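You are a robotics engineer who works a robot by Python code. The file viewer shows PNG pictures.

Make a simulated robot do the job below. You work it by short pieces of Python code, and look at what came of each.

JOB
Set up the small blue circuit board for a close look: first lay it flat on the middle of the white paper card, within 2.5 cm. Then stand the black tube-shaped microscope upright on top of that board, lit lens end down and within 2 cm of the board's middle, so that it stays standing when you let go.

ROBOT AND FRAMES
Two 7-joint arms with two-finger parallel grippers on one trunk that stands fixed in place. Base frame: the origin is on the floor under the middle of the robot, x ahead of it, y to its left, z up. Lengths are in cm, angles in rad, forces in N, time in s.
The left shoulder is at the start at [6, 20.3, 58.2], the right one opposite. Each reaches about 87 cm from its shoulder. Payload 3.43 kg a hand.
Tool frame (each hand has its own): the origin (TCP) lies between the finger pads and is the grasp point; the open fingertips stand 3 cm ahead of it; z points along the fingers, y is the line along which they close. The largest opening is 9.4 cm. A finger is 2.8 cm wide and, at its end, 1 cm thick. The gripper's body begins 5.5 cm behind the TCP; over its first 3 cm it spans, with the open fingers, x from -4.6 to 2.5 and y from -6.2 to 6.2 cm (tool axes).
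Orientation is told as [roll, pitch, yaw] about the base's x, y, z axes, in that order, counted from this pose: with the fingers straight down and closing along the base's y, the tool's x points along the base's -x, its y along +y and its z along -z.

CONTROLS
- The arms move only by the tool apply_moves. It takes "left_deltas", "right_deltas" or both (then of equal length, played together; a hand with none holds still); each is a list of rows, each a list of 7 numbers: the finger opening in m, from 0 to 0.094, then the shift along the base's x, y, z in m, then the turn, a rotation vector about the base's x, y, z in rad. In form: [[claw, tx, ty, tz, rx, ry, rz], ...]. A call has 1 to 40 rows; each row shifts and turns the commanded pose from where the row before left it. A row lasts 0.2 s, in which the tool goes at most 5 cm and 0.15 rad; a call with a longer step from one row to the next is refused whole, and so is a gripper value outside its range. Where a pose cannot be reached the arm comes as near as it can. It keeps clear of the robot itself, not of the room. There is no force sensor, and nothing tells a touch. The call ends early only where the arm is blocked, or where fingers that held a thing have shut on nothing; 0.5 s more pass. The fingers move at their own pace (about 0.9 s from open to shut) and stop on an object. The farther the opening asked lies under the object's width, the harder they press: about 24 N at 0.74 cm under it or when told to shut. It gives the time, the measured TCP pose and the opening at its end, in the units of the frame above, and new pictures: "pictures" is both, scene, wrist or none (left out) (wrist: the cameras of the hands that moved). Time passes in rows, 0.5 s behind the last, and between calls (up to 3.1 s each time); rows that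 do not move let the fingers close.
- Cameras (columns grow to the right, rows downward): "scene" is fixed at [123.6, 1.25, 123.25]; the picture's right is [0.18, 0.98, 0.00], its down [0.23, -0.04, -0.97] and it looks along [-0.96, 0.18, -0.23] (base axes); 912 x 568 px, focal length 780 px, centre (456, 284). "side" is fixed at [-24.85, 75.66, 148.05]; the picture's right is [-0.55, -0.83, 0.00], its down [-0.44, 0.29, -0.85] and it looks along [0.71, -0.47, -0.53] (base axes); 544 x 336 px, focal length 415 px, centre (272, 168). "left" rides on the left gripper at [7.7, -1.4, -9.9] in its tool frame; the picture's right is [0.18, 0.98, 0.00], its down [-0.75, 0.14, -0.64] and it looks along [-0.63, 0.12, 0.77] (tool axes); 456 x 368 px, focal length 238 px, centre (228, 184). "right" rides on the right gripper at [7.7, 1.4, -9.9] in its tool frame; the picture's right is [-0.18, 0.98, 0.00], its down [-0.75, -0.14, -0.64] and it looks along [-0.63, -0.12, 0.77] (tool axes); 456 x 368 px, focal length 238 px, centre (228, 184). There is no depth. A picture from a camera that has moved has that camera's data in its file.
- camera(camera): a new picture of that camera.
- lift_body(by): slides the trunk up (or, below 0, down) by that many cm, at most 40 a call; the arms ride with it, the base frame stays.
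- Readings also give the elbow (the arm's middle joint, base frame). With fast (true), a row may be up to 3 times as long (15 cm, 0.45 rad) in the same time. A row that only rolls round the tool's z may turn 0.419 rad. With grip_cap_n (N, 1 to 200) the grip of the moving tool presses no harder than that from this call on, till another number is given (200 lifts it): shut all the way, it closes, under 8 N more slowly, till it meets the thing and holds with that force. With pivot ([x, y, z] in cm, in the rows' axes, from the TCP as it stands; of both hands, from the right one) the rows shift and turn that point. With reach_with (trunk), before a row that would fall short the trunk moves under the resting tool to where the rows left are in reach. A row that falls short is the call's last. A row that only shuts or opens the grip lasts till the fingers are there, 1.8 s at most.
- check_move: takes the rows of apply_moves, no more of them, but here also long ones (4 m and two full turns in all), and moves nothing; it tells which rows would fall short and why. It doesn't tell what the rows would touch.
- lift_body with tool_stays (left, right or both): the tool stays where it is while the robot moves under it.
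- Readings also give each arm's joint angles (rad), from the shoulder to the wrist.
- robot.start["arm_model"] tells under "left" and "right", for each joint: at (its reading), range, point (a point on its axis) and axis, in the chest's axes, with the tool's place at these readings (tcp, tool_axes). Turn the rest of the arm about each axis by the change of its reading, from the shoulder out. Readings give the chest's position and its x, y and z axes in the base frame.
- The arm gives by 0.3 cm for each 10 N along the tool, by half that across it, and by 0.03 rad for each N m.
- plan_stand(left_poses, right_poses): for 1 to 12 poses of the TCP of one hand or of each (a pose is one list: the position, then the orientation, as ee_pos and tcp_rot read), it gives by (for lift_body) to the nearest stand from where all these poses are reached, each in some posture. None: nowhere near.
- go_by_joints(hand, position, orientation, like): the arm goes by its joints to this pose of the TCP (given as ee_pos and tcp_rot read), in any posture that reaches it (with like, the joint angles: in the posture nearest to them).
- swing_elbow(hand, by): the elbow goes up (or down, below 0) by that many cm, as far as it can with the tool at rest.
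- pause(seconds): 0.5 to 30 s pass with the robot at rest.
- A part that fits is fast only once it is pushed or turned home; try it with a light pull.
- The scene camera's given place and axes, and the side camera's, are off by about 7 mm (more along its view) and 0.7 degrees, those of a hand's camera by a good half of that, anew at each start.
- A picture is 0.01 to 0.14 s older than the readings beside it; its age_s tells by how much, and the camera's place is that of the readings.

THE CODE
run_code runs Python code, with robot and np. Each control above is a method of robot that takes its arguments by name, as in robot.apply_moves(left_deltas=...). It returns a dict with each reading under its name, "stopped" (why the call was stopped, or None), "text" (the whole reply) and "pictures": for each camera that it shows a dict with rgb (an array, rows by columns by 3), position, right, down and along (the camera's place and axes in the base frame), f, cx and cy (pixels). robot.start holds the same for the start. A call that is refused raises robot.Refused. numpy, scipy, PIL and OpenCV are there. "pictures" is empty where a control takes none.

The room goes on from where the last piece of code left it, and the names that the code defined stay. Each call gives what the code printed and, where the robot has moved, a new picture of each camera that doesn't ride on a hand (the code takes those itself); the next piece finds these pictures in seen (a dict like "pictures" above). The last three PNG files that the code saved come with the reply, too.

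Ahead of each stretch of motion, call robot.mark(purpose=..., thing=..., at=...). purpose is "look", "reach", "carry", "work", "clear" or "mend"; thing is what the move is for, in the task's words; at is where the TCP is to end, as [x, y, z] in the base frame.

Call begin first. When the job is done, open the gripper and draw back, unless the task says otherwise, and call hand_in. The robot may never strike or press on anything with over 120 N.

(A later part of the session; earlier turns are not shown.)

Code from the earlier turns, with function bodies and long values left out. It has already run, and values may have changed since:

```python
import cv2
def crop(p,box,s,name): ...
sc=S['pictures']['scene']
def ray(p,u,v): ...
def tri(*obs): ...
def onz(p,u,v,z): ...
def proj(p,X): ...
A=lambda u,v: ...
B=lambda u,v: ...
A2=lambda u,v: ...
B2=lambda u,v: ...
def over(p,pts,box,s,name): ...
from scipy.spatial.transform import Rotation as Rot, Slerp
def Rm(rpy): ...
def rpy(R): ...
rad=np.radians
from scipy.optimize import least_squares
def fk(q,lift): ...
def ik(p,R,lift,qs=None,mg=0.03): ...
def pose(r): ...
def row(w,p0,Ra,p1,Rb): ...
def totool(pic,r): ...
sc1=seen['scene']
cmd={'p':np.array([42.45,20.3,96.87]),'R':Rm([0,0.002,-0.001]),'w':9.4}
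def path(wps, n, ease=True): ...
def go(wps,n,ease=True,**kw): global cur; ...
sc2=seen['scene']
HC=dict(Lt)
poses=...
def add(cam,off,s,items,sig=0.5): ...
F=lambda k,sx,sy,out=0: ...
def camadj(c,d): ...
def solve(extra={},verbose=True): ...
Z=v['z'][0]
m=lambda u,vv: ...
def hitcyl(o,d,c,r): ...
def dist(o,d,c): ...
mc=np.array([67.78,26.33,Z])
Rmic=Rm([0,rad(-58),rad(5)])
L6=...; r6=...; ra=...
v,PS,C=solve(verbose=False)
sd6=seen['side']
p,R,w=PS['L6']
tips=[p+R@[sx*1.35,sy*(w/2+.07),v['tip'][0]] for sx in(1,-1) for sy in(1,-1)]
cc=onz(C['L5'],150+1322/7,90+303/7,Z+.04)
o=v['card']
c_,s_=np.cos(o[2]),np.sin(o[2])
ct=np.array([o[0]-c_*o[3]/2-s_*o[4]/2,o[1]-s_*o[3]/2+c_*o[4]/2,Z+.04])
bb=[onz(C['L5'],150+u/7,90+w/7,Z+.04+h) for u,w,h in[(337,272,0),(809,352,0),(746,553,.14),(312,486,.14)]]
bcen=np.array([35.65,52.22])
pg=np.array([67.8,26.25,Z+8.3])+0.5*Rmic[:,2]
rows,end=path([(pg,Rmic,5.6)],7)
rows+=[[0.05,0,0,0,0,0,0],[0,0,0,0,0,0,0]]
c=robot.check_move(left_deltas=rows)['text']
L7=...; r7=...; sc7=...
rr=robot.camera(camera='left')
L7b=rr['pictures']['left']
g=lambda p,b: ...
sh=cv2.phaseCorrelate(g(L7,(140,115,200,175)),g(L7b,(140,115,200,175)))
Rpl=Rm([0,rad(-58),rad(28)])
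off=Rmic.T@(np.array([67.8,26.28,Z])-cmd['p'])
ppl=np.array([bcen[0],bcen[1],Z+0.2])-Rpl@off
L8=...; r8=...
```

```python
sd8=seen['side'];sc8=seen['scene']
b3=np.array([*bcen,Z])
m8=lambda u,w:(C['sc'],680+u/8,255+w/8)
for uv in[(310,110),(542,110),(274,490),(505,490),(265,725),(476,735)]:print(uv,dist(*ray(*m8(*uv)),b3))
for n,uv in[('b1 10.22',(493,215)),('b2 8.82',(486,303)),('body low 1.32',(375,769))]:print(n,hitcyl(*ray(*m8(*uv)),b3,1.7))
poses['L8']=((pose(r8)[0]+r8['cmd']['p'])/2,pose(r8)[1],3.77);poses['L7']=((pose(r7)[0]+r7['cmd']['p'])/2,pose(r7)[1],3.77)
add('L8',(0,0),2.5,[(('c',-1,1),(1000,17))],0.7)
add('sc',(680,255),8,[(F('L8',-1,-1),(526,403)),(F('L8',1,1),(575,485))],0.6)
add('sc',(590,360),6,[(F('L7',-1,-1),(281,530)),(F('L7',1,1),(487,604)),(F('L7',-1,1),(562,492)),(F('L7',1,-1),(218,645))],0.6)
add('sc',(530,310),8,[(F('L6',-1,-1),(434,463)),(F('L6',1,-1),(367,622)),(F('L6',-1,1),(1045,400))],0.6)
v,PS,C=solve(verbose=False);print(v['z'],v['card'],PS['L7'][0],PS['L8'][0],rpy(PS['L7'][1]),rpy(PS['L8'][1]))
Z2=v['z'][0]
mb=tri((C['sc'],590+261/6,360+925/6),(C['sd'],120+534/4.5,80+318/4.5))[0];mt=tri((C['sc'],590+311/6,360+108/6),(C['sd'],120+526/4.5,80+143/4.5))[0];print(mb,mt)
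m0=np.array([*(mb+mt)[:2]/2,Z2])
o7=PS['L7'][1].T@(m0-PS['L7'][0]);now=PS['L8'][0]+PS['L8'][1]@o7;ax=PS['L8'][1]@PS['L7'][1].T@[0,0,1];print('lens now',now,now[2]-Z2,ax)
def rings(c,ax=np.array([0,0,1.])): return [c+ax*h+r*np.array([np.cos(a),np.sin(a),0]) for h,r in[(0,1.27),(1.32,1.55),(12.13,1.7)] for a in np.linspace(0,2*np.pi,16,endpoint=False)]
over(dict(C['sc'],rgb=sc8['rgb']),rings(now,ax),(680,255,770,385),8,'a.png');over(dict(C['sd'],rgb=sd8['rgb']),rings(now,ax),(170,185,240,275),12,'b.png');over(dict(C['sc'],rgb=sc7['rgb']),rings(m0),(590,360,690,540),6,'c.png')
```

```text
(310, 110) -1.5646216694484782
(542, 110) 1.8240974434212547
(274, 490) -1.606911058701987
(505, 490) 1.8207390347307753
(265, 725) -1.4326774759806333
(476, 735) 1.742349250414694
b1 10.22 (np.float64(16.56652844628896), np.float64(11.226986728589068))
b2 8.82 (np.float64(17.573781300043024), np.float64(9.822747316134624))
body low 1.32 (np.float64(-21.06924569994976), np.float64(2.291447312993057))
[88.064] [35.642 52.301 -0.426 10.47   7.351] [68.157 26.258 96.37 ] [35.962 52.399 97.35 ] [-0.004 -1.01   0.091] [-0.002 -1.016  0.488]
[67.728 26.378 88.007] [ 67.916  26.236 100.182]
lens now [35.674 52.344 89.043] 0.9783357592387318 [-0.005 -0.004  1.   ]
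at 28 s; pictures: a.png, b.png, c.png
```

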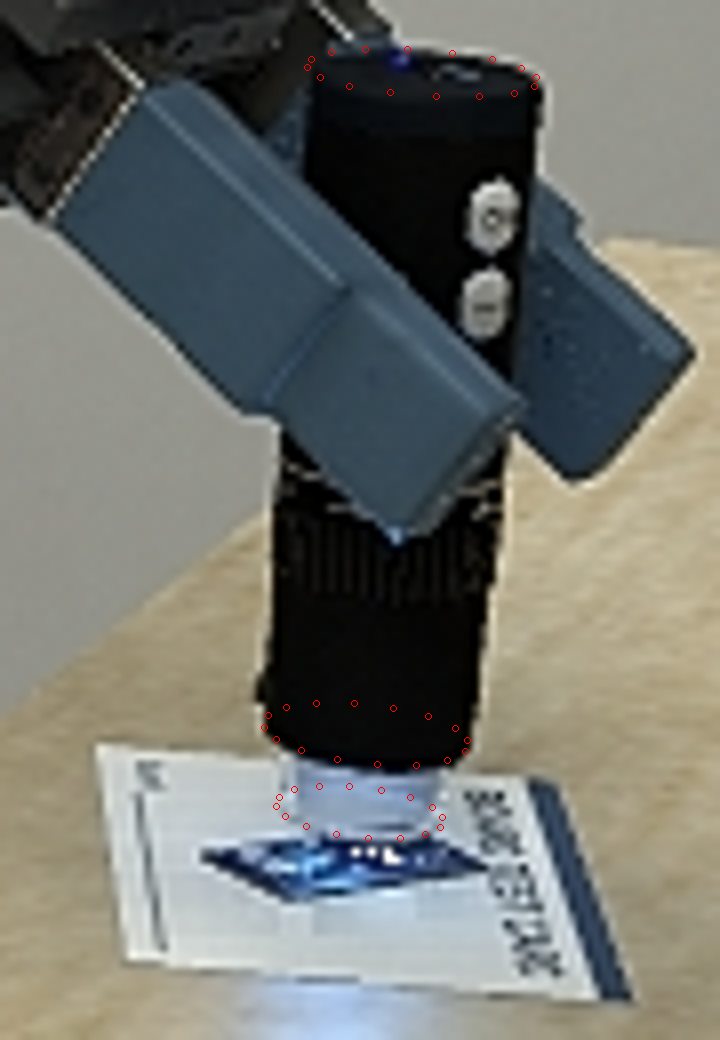

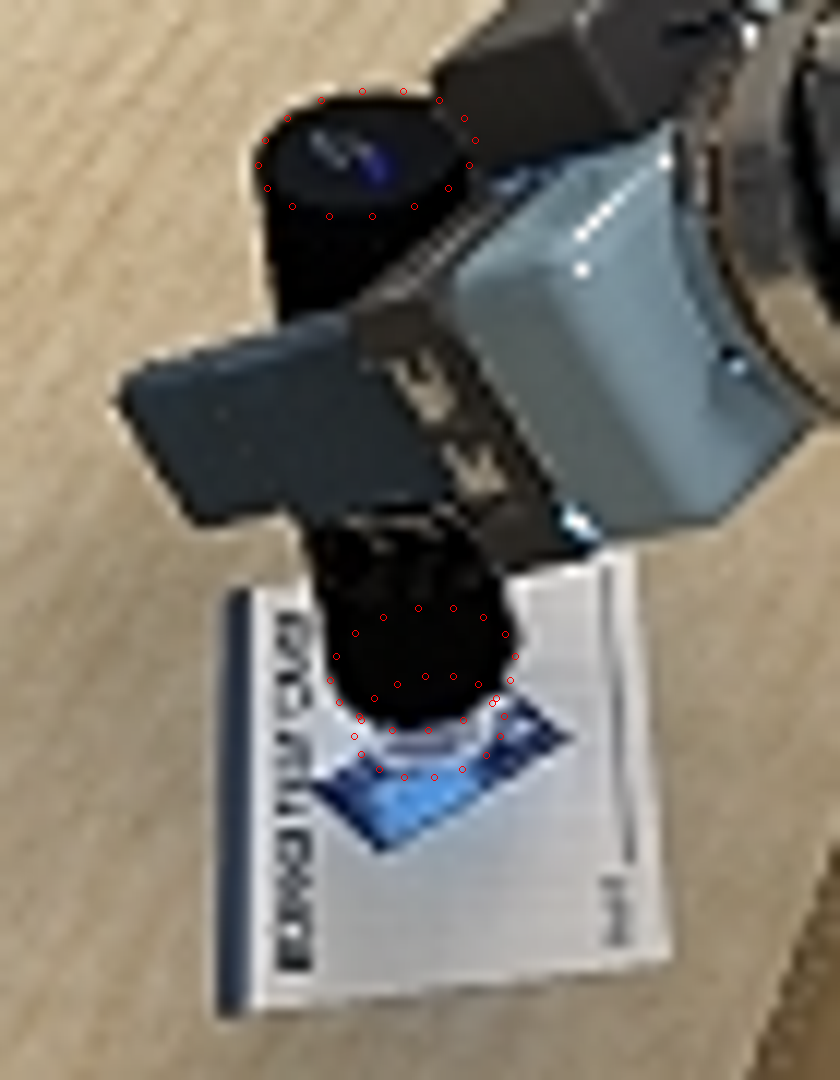

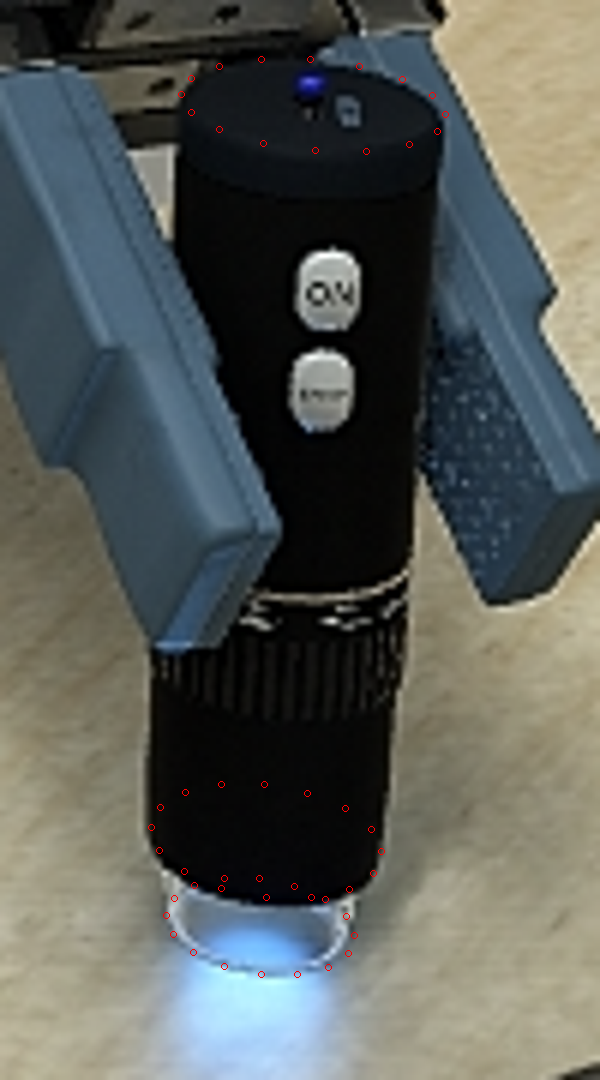

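```python
r9=go([(cmd['p']+[-0.04,-0.1,-0.78],Rpl,0)],5)
L9=r9['pictures']['left'];sc9=robot.camera(camera='scene')['pictures']['scene'];crop(L9,(0,0,456,368),2.5,'a.png');crop(sc9,(680,255,770,385),8,'c.png')
def track(a,b,box,mg=10,s=8):
    T=cv2.resize(g(a,box),None,fx=s,fy=s,interpolation=cv2.INTER_CUBIC);I=cv2.resize(g(b,(box[0]-mg,box[1]-mg,box[2]+mg,box[3]+mg)),None,fx=s,fy=s,interpolation=cv2.INTER_CUBIC)
    _,mx,_,loc=cv2.minMaxLoc(cv2.matchTemplate(I,T,cv2.TM_CCOEFF_NORMED));return np.array(loc)/s-mg,round(mx,3)
X=now+[1.6,0.5,9.5]
print('buttons',track(sc8,sc9,(734,274,746,300)),'expected',proj(C['sc'],X+[-0.04,-0.1,-0.78])-proj(C['sc'],X))
print('body',track(sc8,sc9,(650,225,720,275)),'in hand',track(L8,L9,(212,85,272,140)))
```

```text
t: 28.8
left_ee_pos: [36.06, 52.23, 96.77]
left_tcp_rot: [-0.002, -1.02, 0.488]
left_width: 3.77
left_joint angles: [-0.276, -0.559, -0.372, 1.78, -0.881, 0.848, 0.361]
left_elbow: [-8.33, 35.94, 96.61]
right_ee_pos: [42.5, -20.25, 97.04]
right_tcp_rot: [0.001, 0.001, 0.0]
right_width: 9.37
right_joint angles: [-0.332, 0.204, 0.126, 1.086, -0.37, 1.988, 0.328]
right_elbow: [15.8, -27.83, 101.77]
left joints allow a turn about the tool's z of: [3.491, -4.014]
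trunk travel left (down, up): [-24.9, 0.1]
chest position: [0.05, 0.05, 69.24]
chest axes: [[1.0, 0.0, -0.001], [0.0, 1.0, -0.0005], [0.001, 0.0005, 1.0]] 
stopped None cmd [35.996 52.291 96.435] [ 0.    -1.012  0.489]
buttons (array([-0.625,  5.   ]), 0.968) expected [-1.491  6.066]
body (array([-0.75,  5.  ]), 0.974) in hand (array([0., 0.]), 0.999)
at 29 s; pictures: scene, side, a.png, c.png
```

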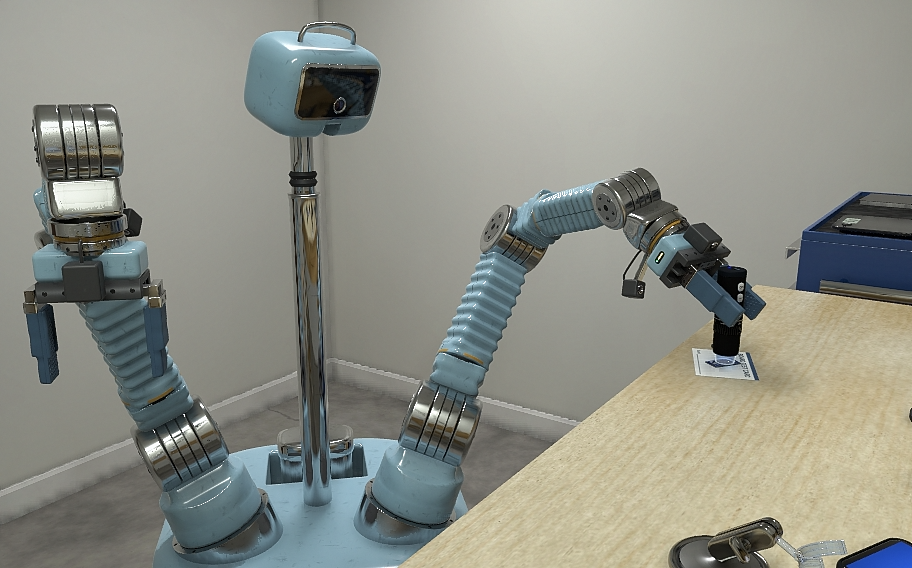

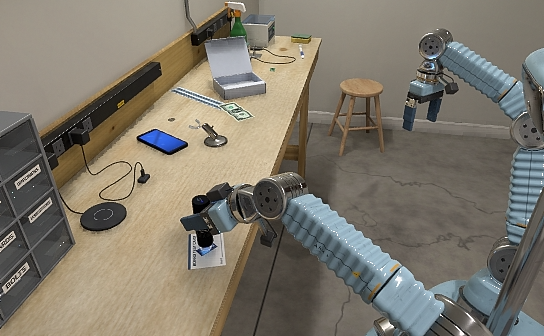

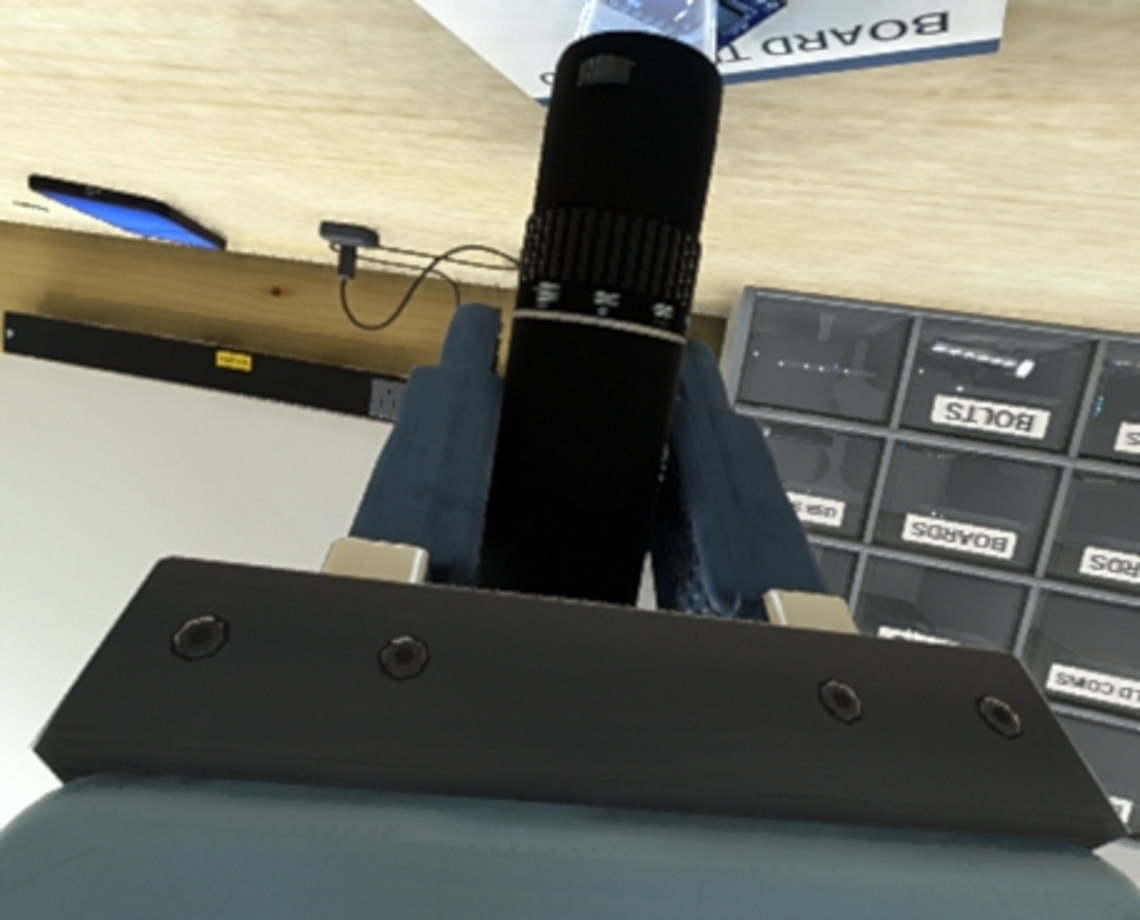

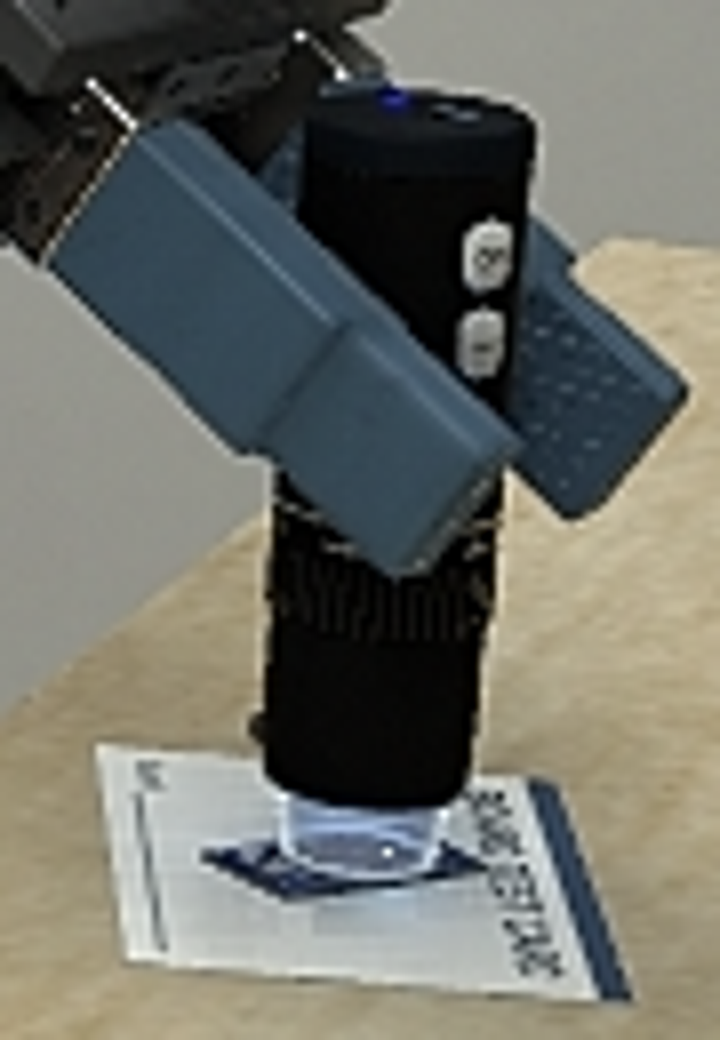

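```python
crop(L9,(160,0,410,60),5.5,'a.png')
Lr=ra['pictures']['left'];crop(Lr,(188,122,272,176),15,'b.png')
# average the still scene pictures of the board for less grain
av=np.mean([p['rgb'].astype(float) for p in (sc,sc1,sc2)],0).astype(np.uint8);crop(av,(755,333,799,355),28,'c.png')
```

```text
at 29 s; pictures: a.png, b.png, c.png
```

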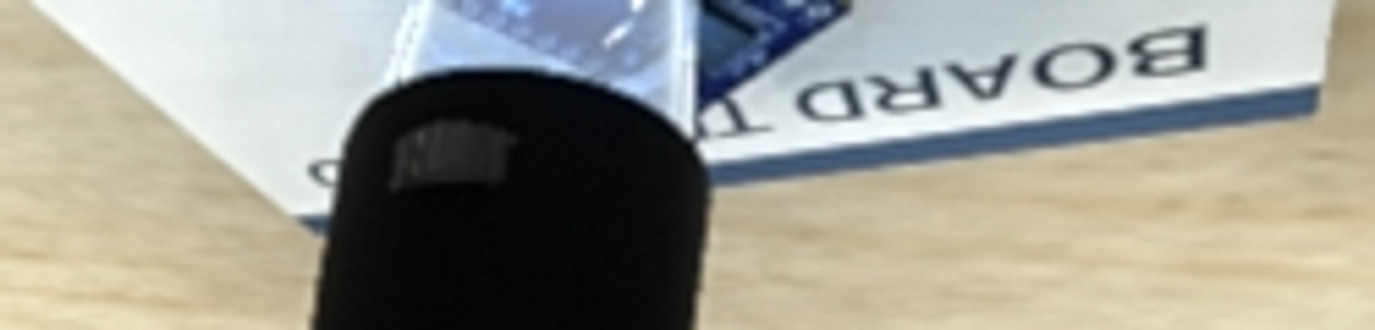

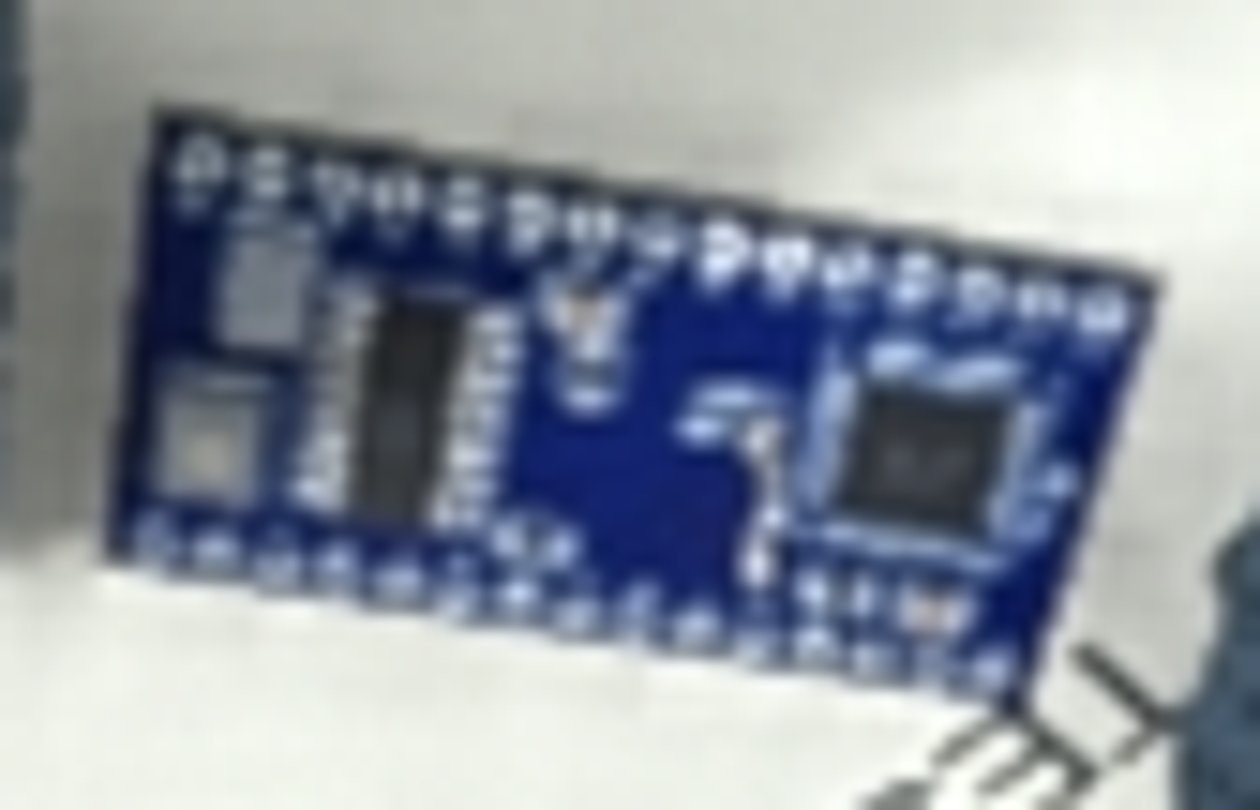

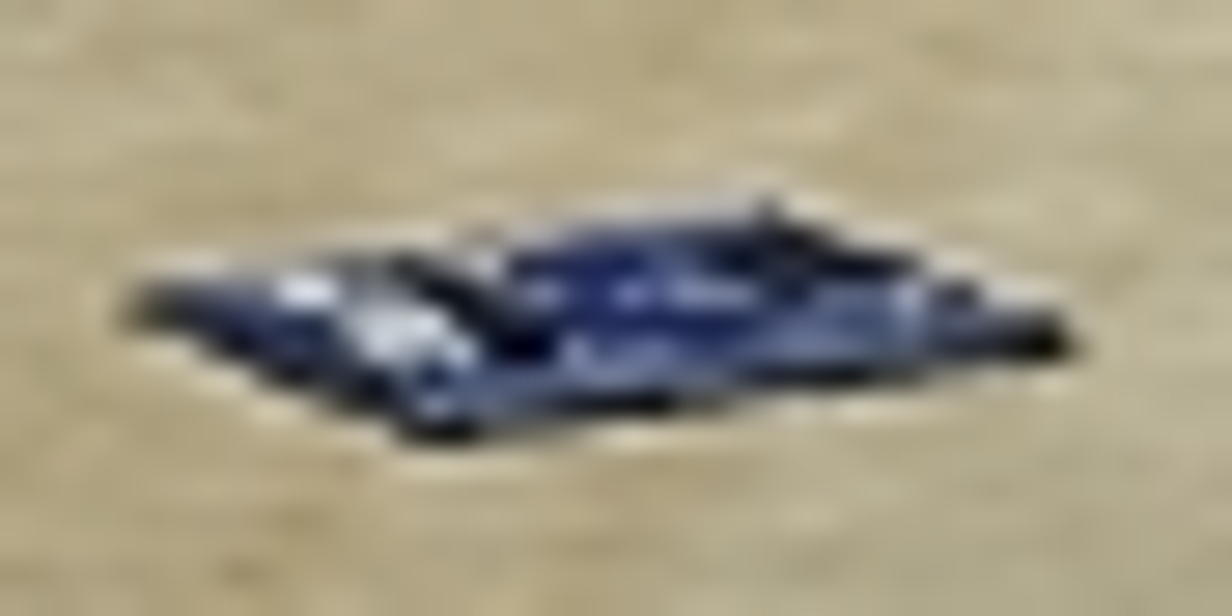

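```python
poses['L9']=(pose(r9)[0]*0.8+0.2*r9['cmd']['p'],pose(r9)[1],3.77)
add('L9',(160,0),5.5,[(('c',-1,1),(1317,112))],0.6)
add('sc',(680,255),8,[(F('L9',-1,-1),(522,443)),(F('L9',1,1),(571,524))],0.6)
poses['La']=(pose(ra)[0],pose(ra)[1],5.0)
def b2(sx,sy,top):
    def f(v,PS):
        o=v['b2'];bo=v['board'];c,s=np.cos(o[2]),np.sin(o[2]);a,b=sx*bo[4]/2,sy*bo[3]/2
        return np.array([o[0]+c*a-s*b,o[1]+s*a+c*b,v['z'][0]+.04+top*bo[5]])
    return f
add('La',(188,122),15,[(b2(-1,-1,0),(155,100)),(b2(-1,1,0),(1165,272)),(b2(1,1,1),(1028,703)),(b2(1,-1,1),(104,560))])
add('La',(150,90),7,[(('c',-1,1),(1322,303))])
add('sc',(680,325),12,[(b2(-1,-1,1),(296,440)),(b2(1,-1,0),(432,516)),(b2(1,1,.3),(742,464)),(b2(-1,1,1),(608,394))])
add('sd',(180,225),20,[(b2(-1,-1,.5),(762,430)),(b2(1,-1,1),(630,325)),(b2(1,1,1),(310,508)),(b2(-1,1,0),(435,628))])
add('L9',(160,0),5.5,[(b2(-1,1,1),(852,8))],0.6)
v,PS,C=solve({'b2':([35.65,52.2,.17],[1,1,.3])},verbose=False);print(v['b2'],v['card'],v['z'],PS['L9'][0],rpy(PS['L9'][1]))
Z2=v['z'][0];Rb=Rot.from_euler('z',v['b2'][2]).as_matrix();b3=np.array([*v['b2'][:2],Z2])
mb=tri((C['sc'],590+261/6,360+925/6),(C['sd'],120+534/4.5,80+318/4.5))[0];mt=tri((C['sc'],590+311/6,360+108/6),(C['sd'],120+526/4.5,80+143/4.5))[0];m0=np.array([*(mb+mt)[:2]/2,Z2])
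o7=PS['L7'][1].T@(m0-PS['L7'][0]);now=PS['L9'][0]+PS['L9'][1]@o7;print('lens in board axes',Rb.T@(now-b3),Rb.T@PS['L9'][1]@PS['L7'][1].T@[0,0,1])
# silhouettes of the lower tube
E=[(C['sc'],680+264/8,255+765/8),(C['sc'],680+474/8,255+775/8),(C['L9'],548/2.5,100/2.5),(C['L9'],719/2.5,120/2.5)]
rr=least_squares(lambda x:[abs(dist(*ray(*e),np.array([x[0],x[1],0])))-x[2] for e in E],[35.6,52.2,1.6]);print(Rb.T@(np.array([*rr.x[:2],Z2])-b3),rr.x[2],rr.fun)
for n,uvs in[('soic',[(378,305),(468,318),(425,530),(345,515)]),('qfp',[(862,390),(1018,412),(980,535),(832,510)])]:
    print(n,np.array([Rb.T@(onz(C['La'],188+u/15,122+w/15,Z2+.33)-b3) for u,w in uvs])[:,:2].round(2).tolist())
```

```text
[35.672 52.213  0.176] [35.654 52.289 -0.426 10.47   7.35 ] [88.031] [36.033 52.299 96.726] [-0.    -1.02   0.487]
lens in board axes [0.121 0.038 0.354] [-0.009 -0.005  1.   ]
[ 0.301 -0.009  0.   ] 1.5927846111103545 [-0.016 -0.012  0.015  0.013]
soic [[-0.47, -1.05], [-0.48, -0.69], [0.53, -0.71], [0.52, -1.04]]
qfp [[-0.45, 0.9], [-0.46, 1.53], [0.13, 1.53], [0.13, 0.91]]
at 29 s; pictures: none, as the robot has not moved
```

```python
dlt=np.array([-0.04,-0.1,-0.78]);p8,R8,_=PS['L8']
for n,box,X in[('wrist',(592,176,630,224),p8-20.5*R8[:,2]-4*R8[:,1]),('cam',(620,272,648,296),p8+R8@[8.5,-1.4,-11]),('finger',(745,284,768,312),p8+R8@[0,2,2.5]),('buttons',(734,274,746,300),p8+[1.2,0,2]),('low',(712,335,742,353),p8+[0,0,-6.5]),('head',(300,60,380,125),None)]:
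    print(n,track(sc8,sc9,box),None if X is None else proj(C['sc'],X+dlt)-proj(C['sc'],X))
sd9=seen['side']
for n,box,X in[('wrist',(254,178,286,214),p8-20.5*R8[:,2]+4*R8[:,1]),('finger',(178,210,200,230),p8+R8@[0,3,1.5])]:print(n,track(sd8,sd9,box),proj(C['sd'],X+dlt)-proj(C['sd'],X))
over(dict(C['sd'],rgb=sd9['rgb']),rings(b3+[0,0,.35]),(170,185,240,275),12,'b.png');over(dict(C['sc'],rgb=sc9['rgb']),rings(b3+[0,0,.35]),(680,255,770,385),8,'a.png')
```

```text
wrist (array([-1.   ,  5.125]), 0.884) [-1.088  5.699]
cam (array([-0.5  ,  4.875]), 0.953) [-1.124  5.425]
finger (array([-0.625,  4.75 ]), 0.982) [-1.499  5.941]
buttons (array([-0.625,  5.   ]), 0.968) [-1.486  6.091]
low (array([-0.375,  4.75 ]), 0.966) [-1.415  5.759]
head (array([-0.125, -0.125]), 0.961) None
wrist (array([0.25 , 2.875]), 0.914) [0.697 3.865]
finger (array([0.5  , 2.125]), 0.985) [1.016 3.071]
at 29 s; pictures: b.png, a.png
```

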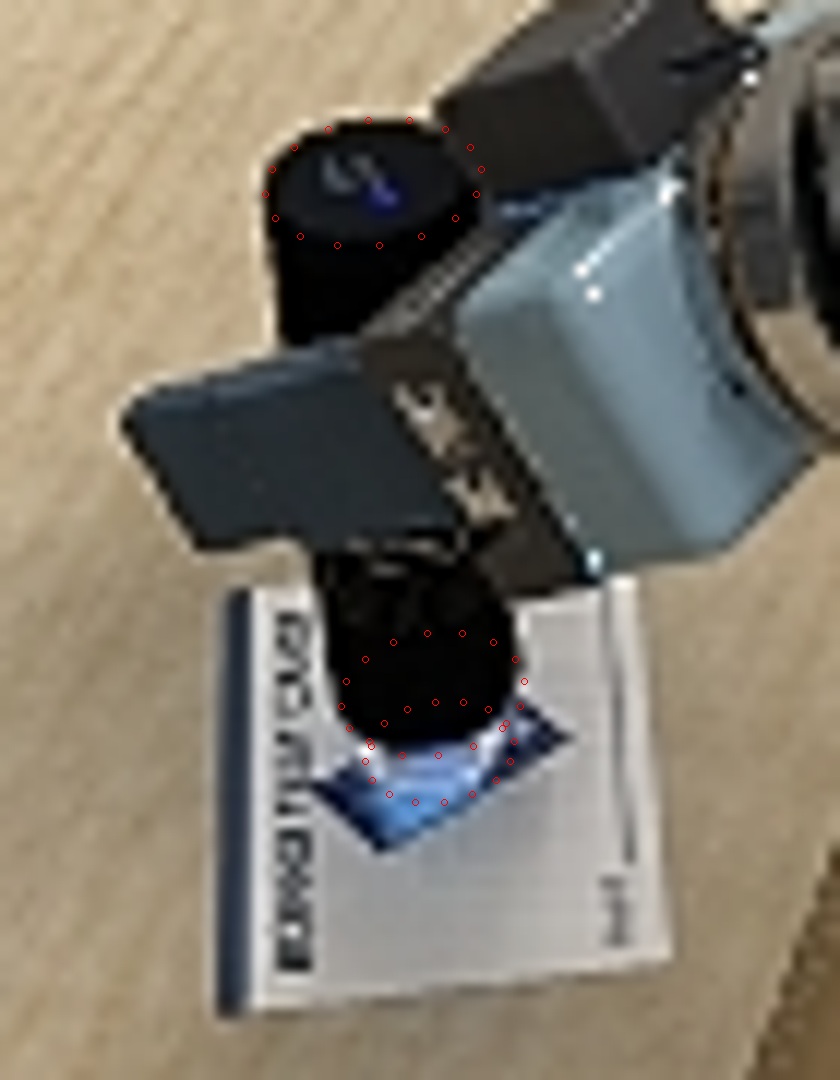

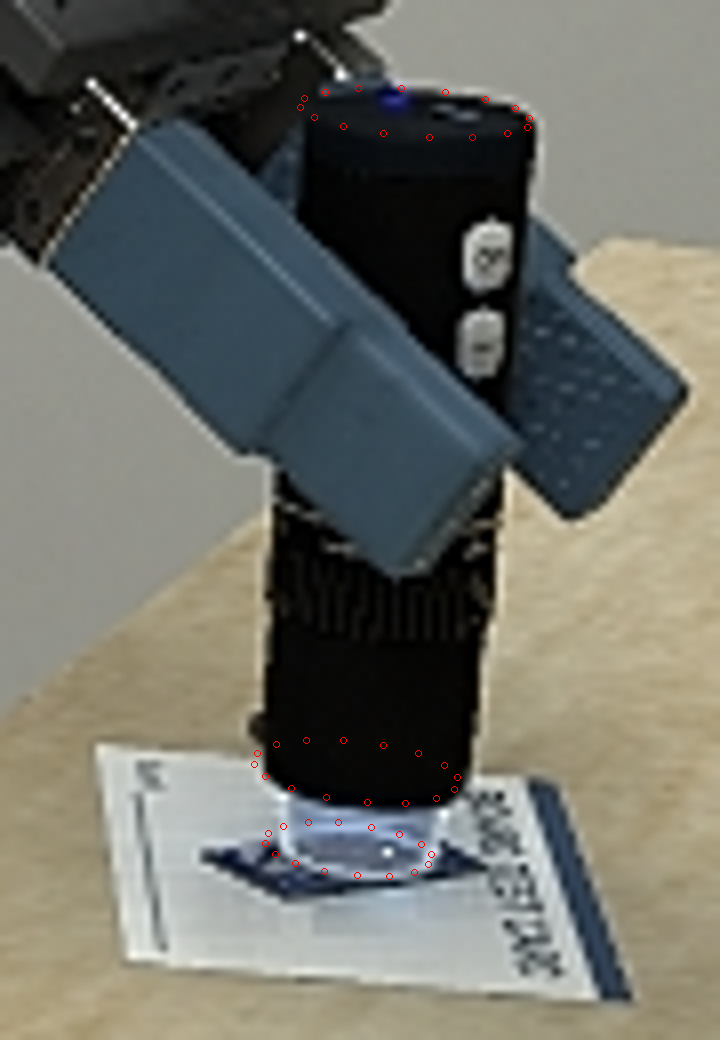

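```python
Rpl2=Rm([-0.002,rad(-58)+0.009,rad(28)])
sh=-0.2*Rb[:,0]+0.03*Rb[:,1];pc=cmd['p'].copy()
robot.mark(purpose="carry",thing="black tube-shaped microscope",at=[float(x) for x in pc+sh])
W=[(pc,Rpl),(pc+[0,0,.25],Rpl),(pc+sh+[0,0,.33],Rpl2),(pc+sh+[0,0,.2],Rpl2),(pc+sh+[0,0,.03],Rpl2)]
rows=[row(0,*W[i],*W[i+1]) for i in range(4)]
r10=robot.apply_moves(left_deltas=rows,pictures='both');cmd.update(p=W[-1][0],R=Rpl2);r10['cmd']=dict(cmd);cur=r10;print(r10['text'],cmd['p'])
L10=robot.camera(camera='left')['pictures']['left'];sc10=robot.camera(camera='scene')['pictures']['scene'];sd10=robot.camera(camera='side')['pictures']['side']
for n,box in[('wrist',(592,180,630,228)),('buttons',(734,279,746,305)),('low',(712,339,742,357))]:print(n,track(sc9,sc10,box))
print(track(L9,L10,(212,85,272,140)))
over(dict(C['sd'],rgb=sd10['rgb']),rings(b3+[0,0,.35]),(170,185,240,275),12,'b.png');over(dict(C['sc'],rgb=sc10['rgb']),rings(b3+[0,0,.35]),(680,255,770,385),8,'a.png');crop(L10,(160,0,410,60),5.5,'c.png')
```

```text
t: 29.9
left_ee_pos: [35.71, 52.21, 96.74]
left_tcp_rot: [-0.005, -1.009, 0.489]
left_width: 3.77
left_joint angles: [-0.274, -0.564, -0.367, 1.778, -0.873, 0.866, 0.356]
left_elbow: [-8.33, 35.83, 96.41]
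right_ee_pos: [42.5, -20.25, 97.04]
right_tcp_rot: [0.001, 0.001, 0.0]
right_width: 9.37
right_joint angles: [-0.332, 0.206, 0.126, 1.086, -0.37, 1.988, 0.328]
right_elbow: [15.8, -27.83, 101.77]
left joints allow a turn about the tool's z of: [3.491, -4.014]
trunk travel left (down, up): [-24.9, 0.1]
chest position: [0.05, 0.05, 69.24]
chest axes: [[1.0, 0.0, -0.0011], [0.0, 1.0, -0.0005], [0.0011, 0.0005, 1.0]] [35.794 52.286 96.465]
wrist (array([-1.  , -1.75]), 0.921)
buttons (array([-2.25 , -0.625]), 0.959)
low (array([-2.375, -0.875]), 0.97)
(array([ 0.   , -0.125]), 0.992)
at 30 s; pictures: scene, side, b.png, a.png, c.png
```

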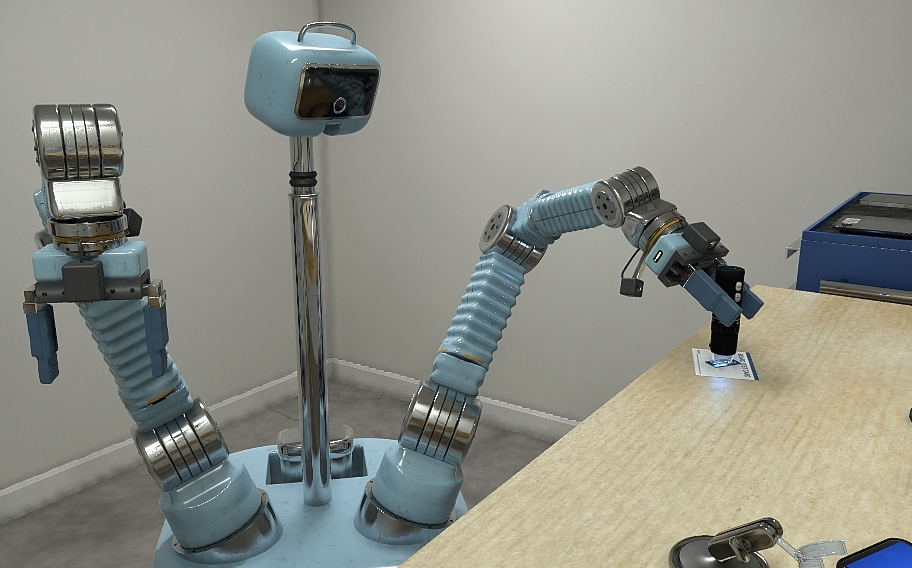

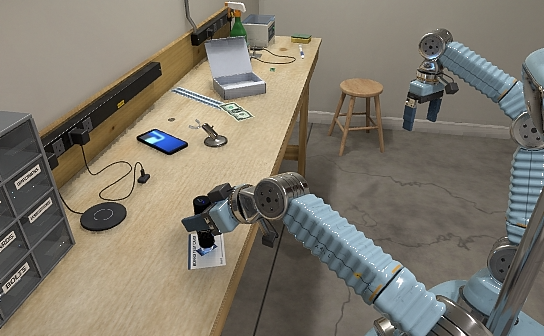

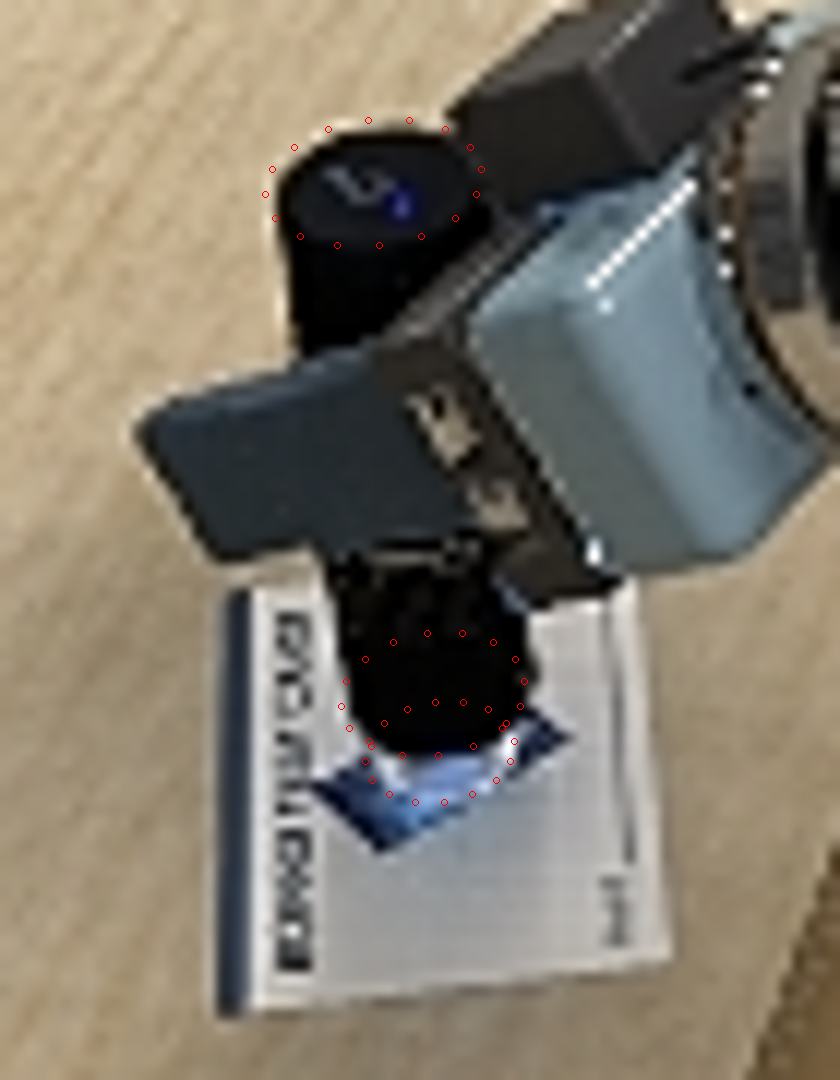

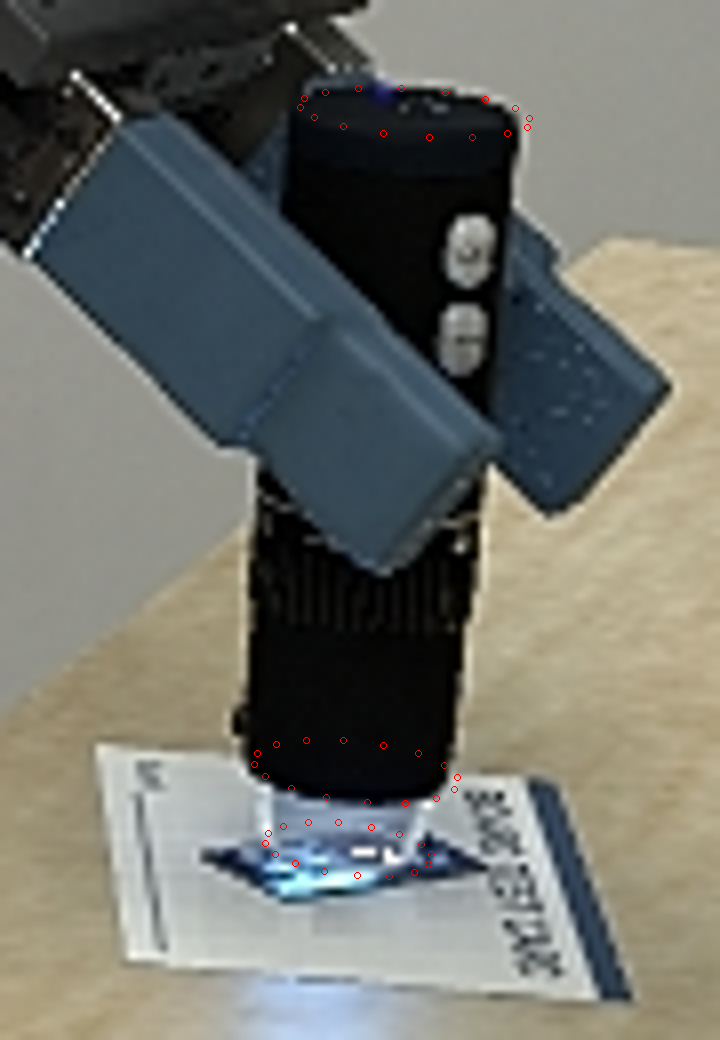

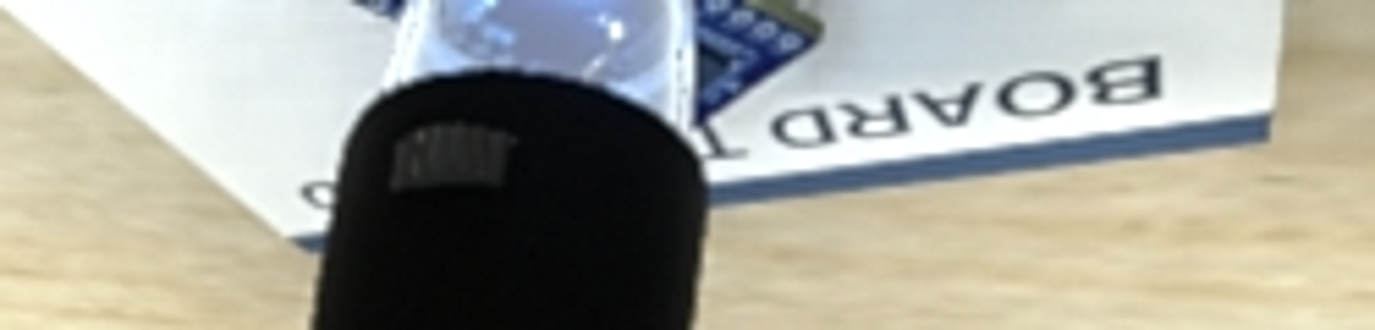

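```python
poses['L10']=(pose(r10)[0]*0.8+0.2*r10['cmd']['p'],pose(r10)[1],3.77)
add('L10',(160,0),5.5,[(('c',-1,1),(1271,139)),(b2(-1,1,1),(820,40))],0.6)
add('sc',(680,255),8,[(F('L10',-1,-1),(505,439)),(F('L10',1,1),(553,519))],0.6)
v,PS,C=solve({'b2':([35.65,52.2,.17],[1,1,.3])},verbose=False);Z2=v['z'][0];b3=np.array([*v['b2'][:2],Z2])
now=PS['L10'][0]+PS['L10'][1]@o7;print(Rb.T@(now-b3),Rb.T@PS['L10'][1]@PS['L7'][1].T@[0,0,1])
E=[(C['sc'],680+245/8,255+758/8),(C['sc'],680+455/8,255+768/8),(C['L10'],548/2.5,100/2.5),(C['L10'],719/2.5,120/2.5)]
rr=least_squares(lambda x:[abs(dist(*ray(*e),np.array([x[0],x[1],0])))-x[2] for e in E],[35.6,52.2,1.6]);ob=Rb.T@(np.array([*rr.x[:2],Z2])-b3);print(ob)
if abs(ob[0])<0.2 and abs(ob[1])<0.25:
    robot.mark(purpose="clear",thing="black tube-shaped microscope",at=[float(x) for x in cmd['p']-12*Rpl2[:,2]])
    r11=robot.apply_moves(left_deltas=[[0.042,0,0,0,0,0,0]],pictures='both');cmd['w']=4.2;cur=r11;print(r11['text'])
    L11=robot.camera(camera='left')['pictures']['left'];sc11=robot.camera(camera='scene')['pictures']['scene']
    for n,box in[('wrist',(592,180,630,228)),('buttons',(733,279,744,305)),('low',(710,339,740,357))]:print(n,track(sc10,sc11,box))
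    over(dict(C['sc'],rgb=sc11['rgb']),rings(b3+[0,0,.35]),(680,255,770,385),8,'a.png');crop(L11,(0,0,456,368),2.5,'c.png')
```

```text
[-0.294 -0.012  0.329] [0.001 0.001 1.   ]
[-0.103 -0.051  0.   ]
t: 30.4
left_ee_pos: [35.66, 52.27, 96.52]
left_tcp_rot: [-0.005, -1.007, 0.489]
left_width: 4.18
left_joint angles: [-0.272, -0.565, -0.367, 1.784, -0.874, 0.864, 0.358]
left_elbow: [-8.6, 35.86, 96.52]
right_ee_pos: [42.5, -20.23, 97.05]
right_tcp_rot: [0.001, 0.001, 0.0]
right_width: 9.37
right_joint angles: [-0.332, 0.206, 0.126, 1.084, -0.372, 1.988, 0.328]
right_elbow: [15.8, -27.83, 101.77]
left joints allow a turn about the tool's z of: [3.491, -4.014]
trunk travel left (down, up): [-24.9, 0.1]
chest position: [0.06, 0.06, 69.22]
chest axes: [[1.0, 0.0, -0.0012], [0.0, 1.0, -0.0007], [0.0012, 0.0007, 1.0]]
wrist (array([-0.125,  1.375]), 0.901)
buttons (array([1.375, 0.25 ]), 0.918)
low (array([0.25 , 0.125]), 0.989)
at 30 s; pictures: scene, side, a.png, c.png
```

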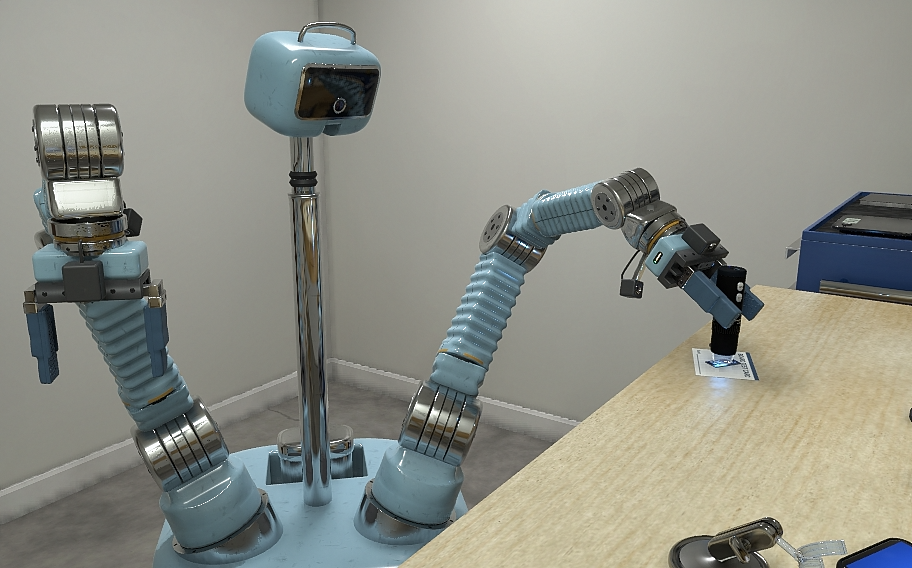

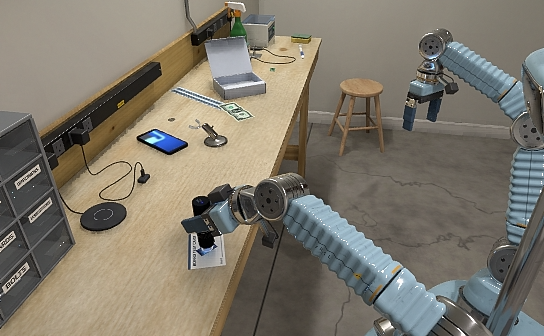

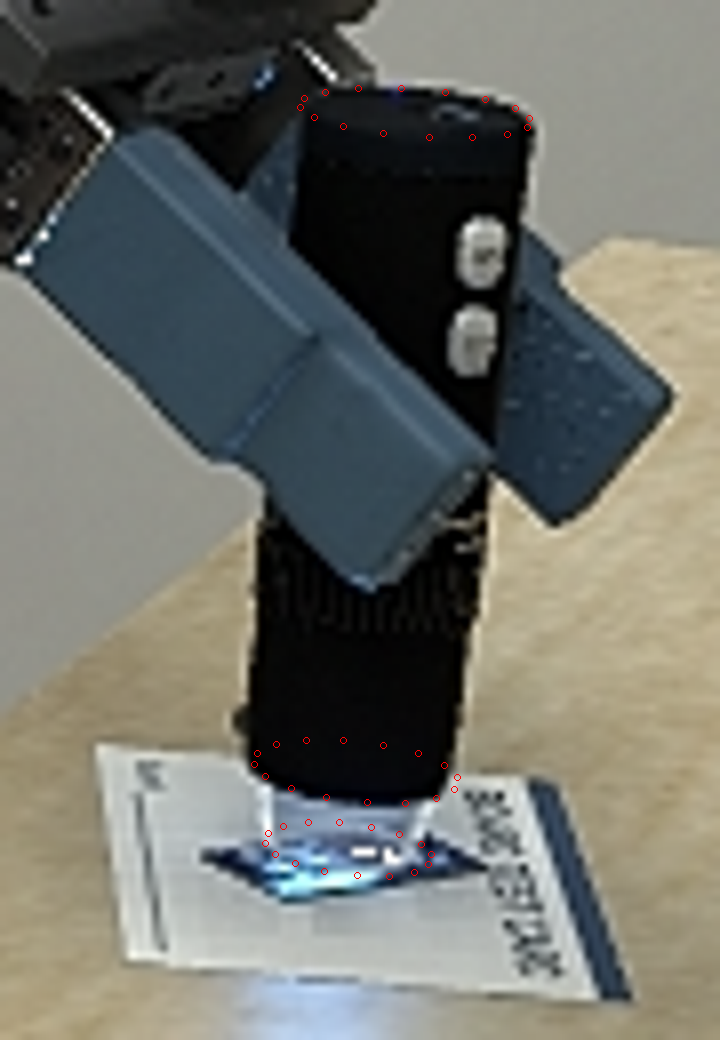

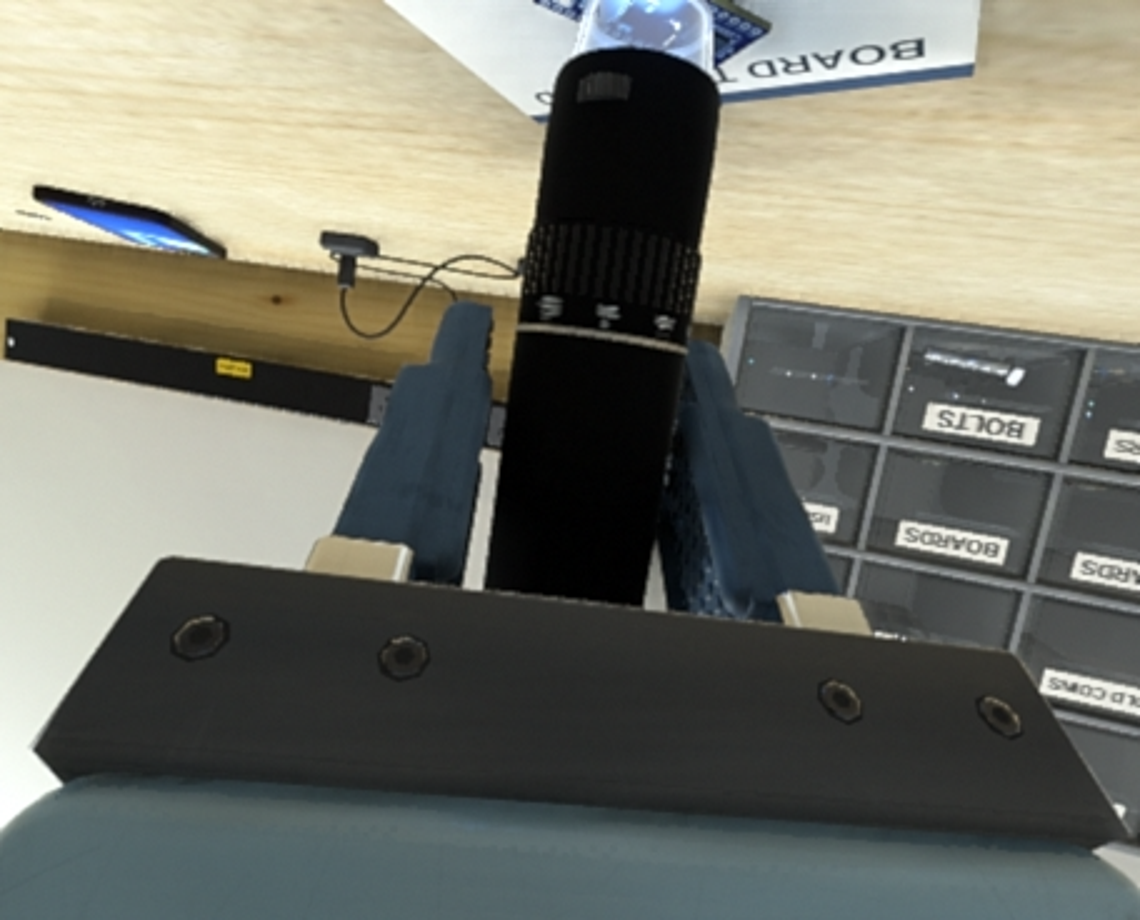

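```python
r12=robot.apply_moves(left_deltas=[[0.0455,0,0,0,0,0,0],[0.049,0,0,0,0,0,0]],pictures='both');cmd['w']=4.9;cur=r12;print(r12['left_ee_pos'],r12['left_width'])
L12=robot.camera(camera='left')['pictures']['left'];sc12=robot.camera(camera='scene')['pictures']['scene']
for n,box in[('buttons',(734,279,745,305)),('low',(710,339,740,357))]:print(n,track(sc11,sc12,box))
print(track(L11,L12,(214,90,272,145)))
over(dict(C['sc'],rgb=sc12['rgb']),rings(b3+[0,0,.35]),(680,255,770,385),8,'a.png');crop(L12,(0,0,456,368),2.5,'c.png')
```

```text
[35.65, 52.25, 96.54] 4.88
buttons (array([-1.25, -1.  ]), 0.973)
low (array([-0.25 , -0.375]), 0.982)
(array([ 2.875, -1.75 ]), 0.954)
at 31 s; pictures: scene, side, a.png, c.png
```

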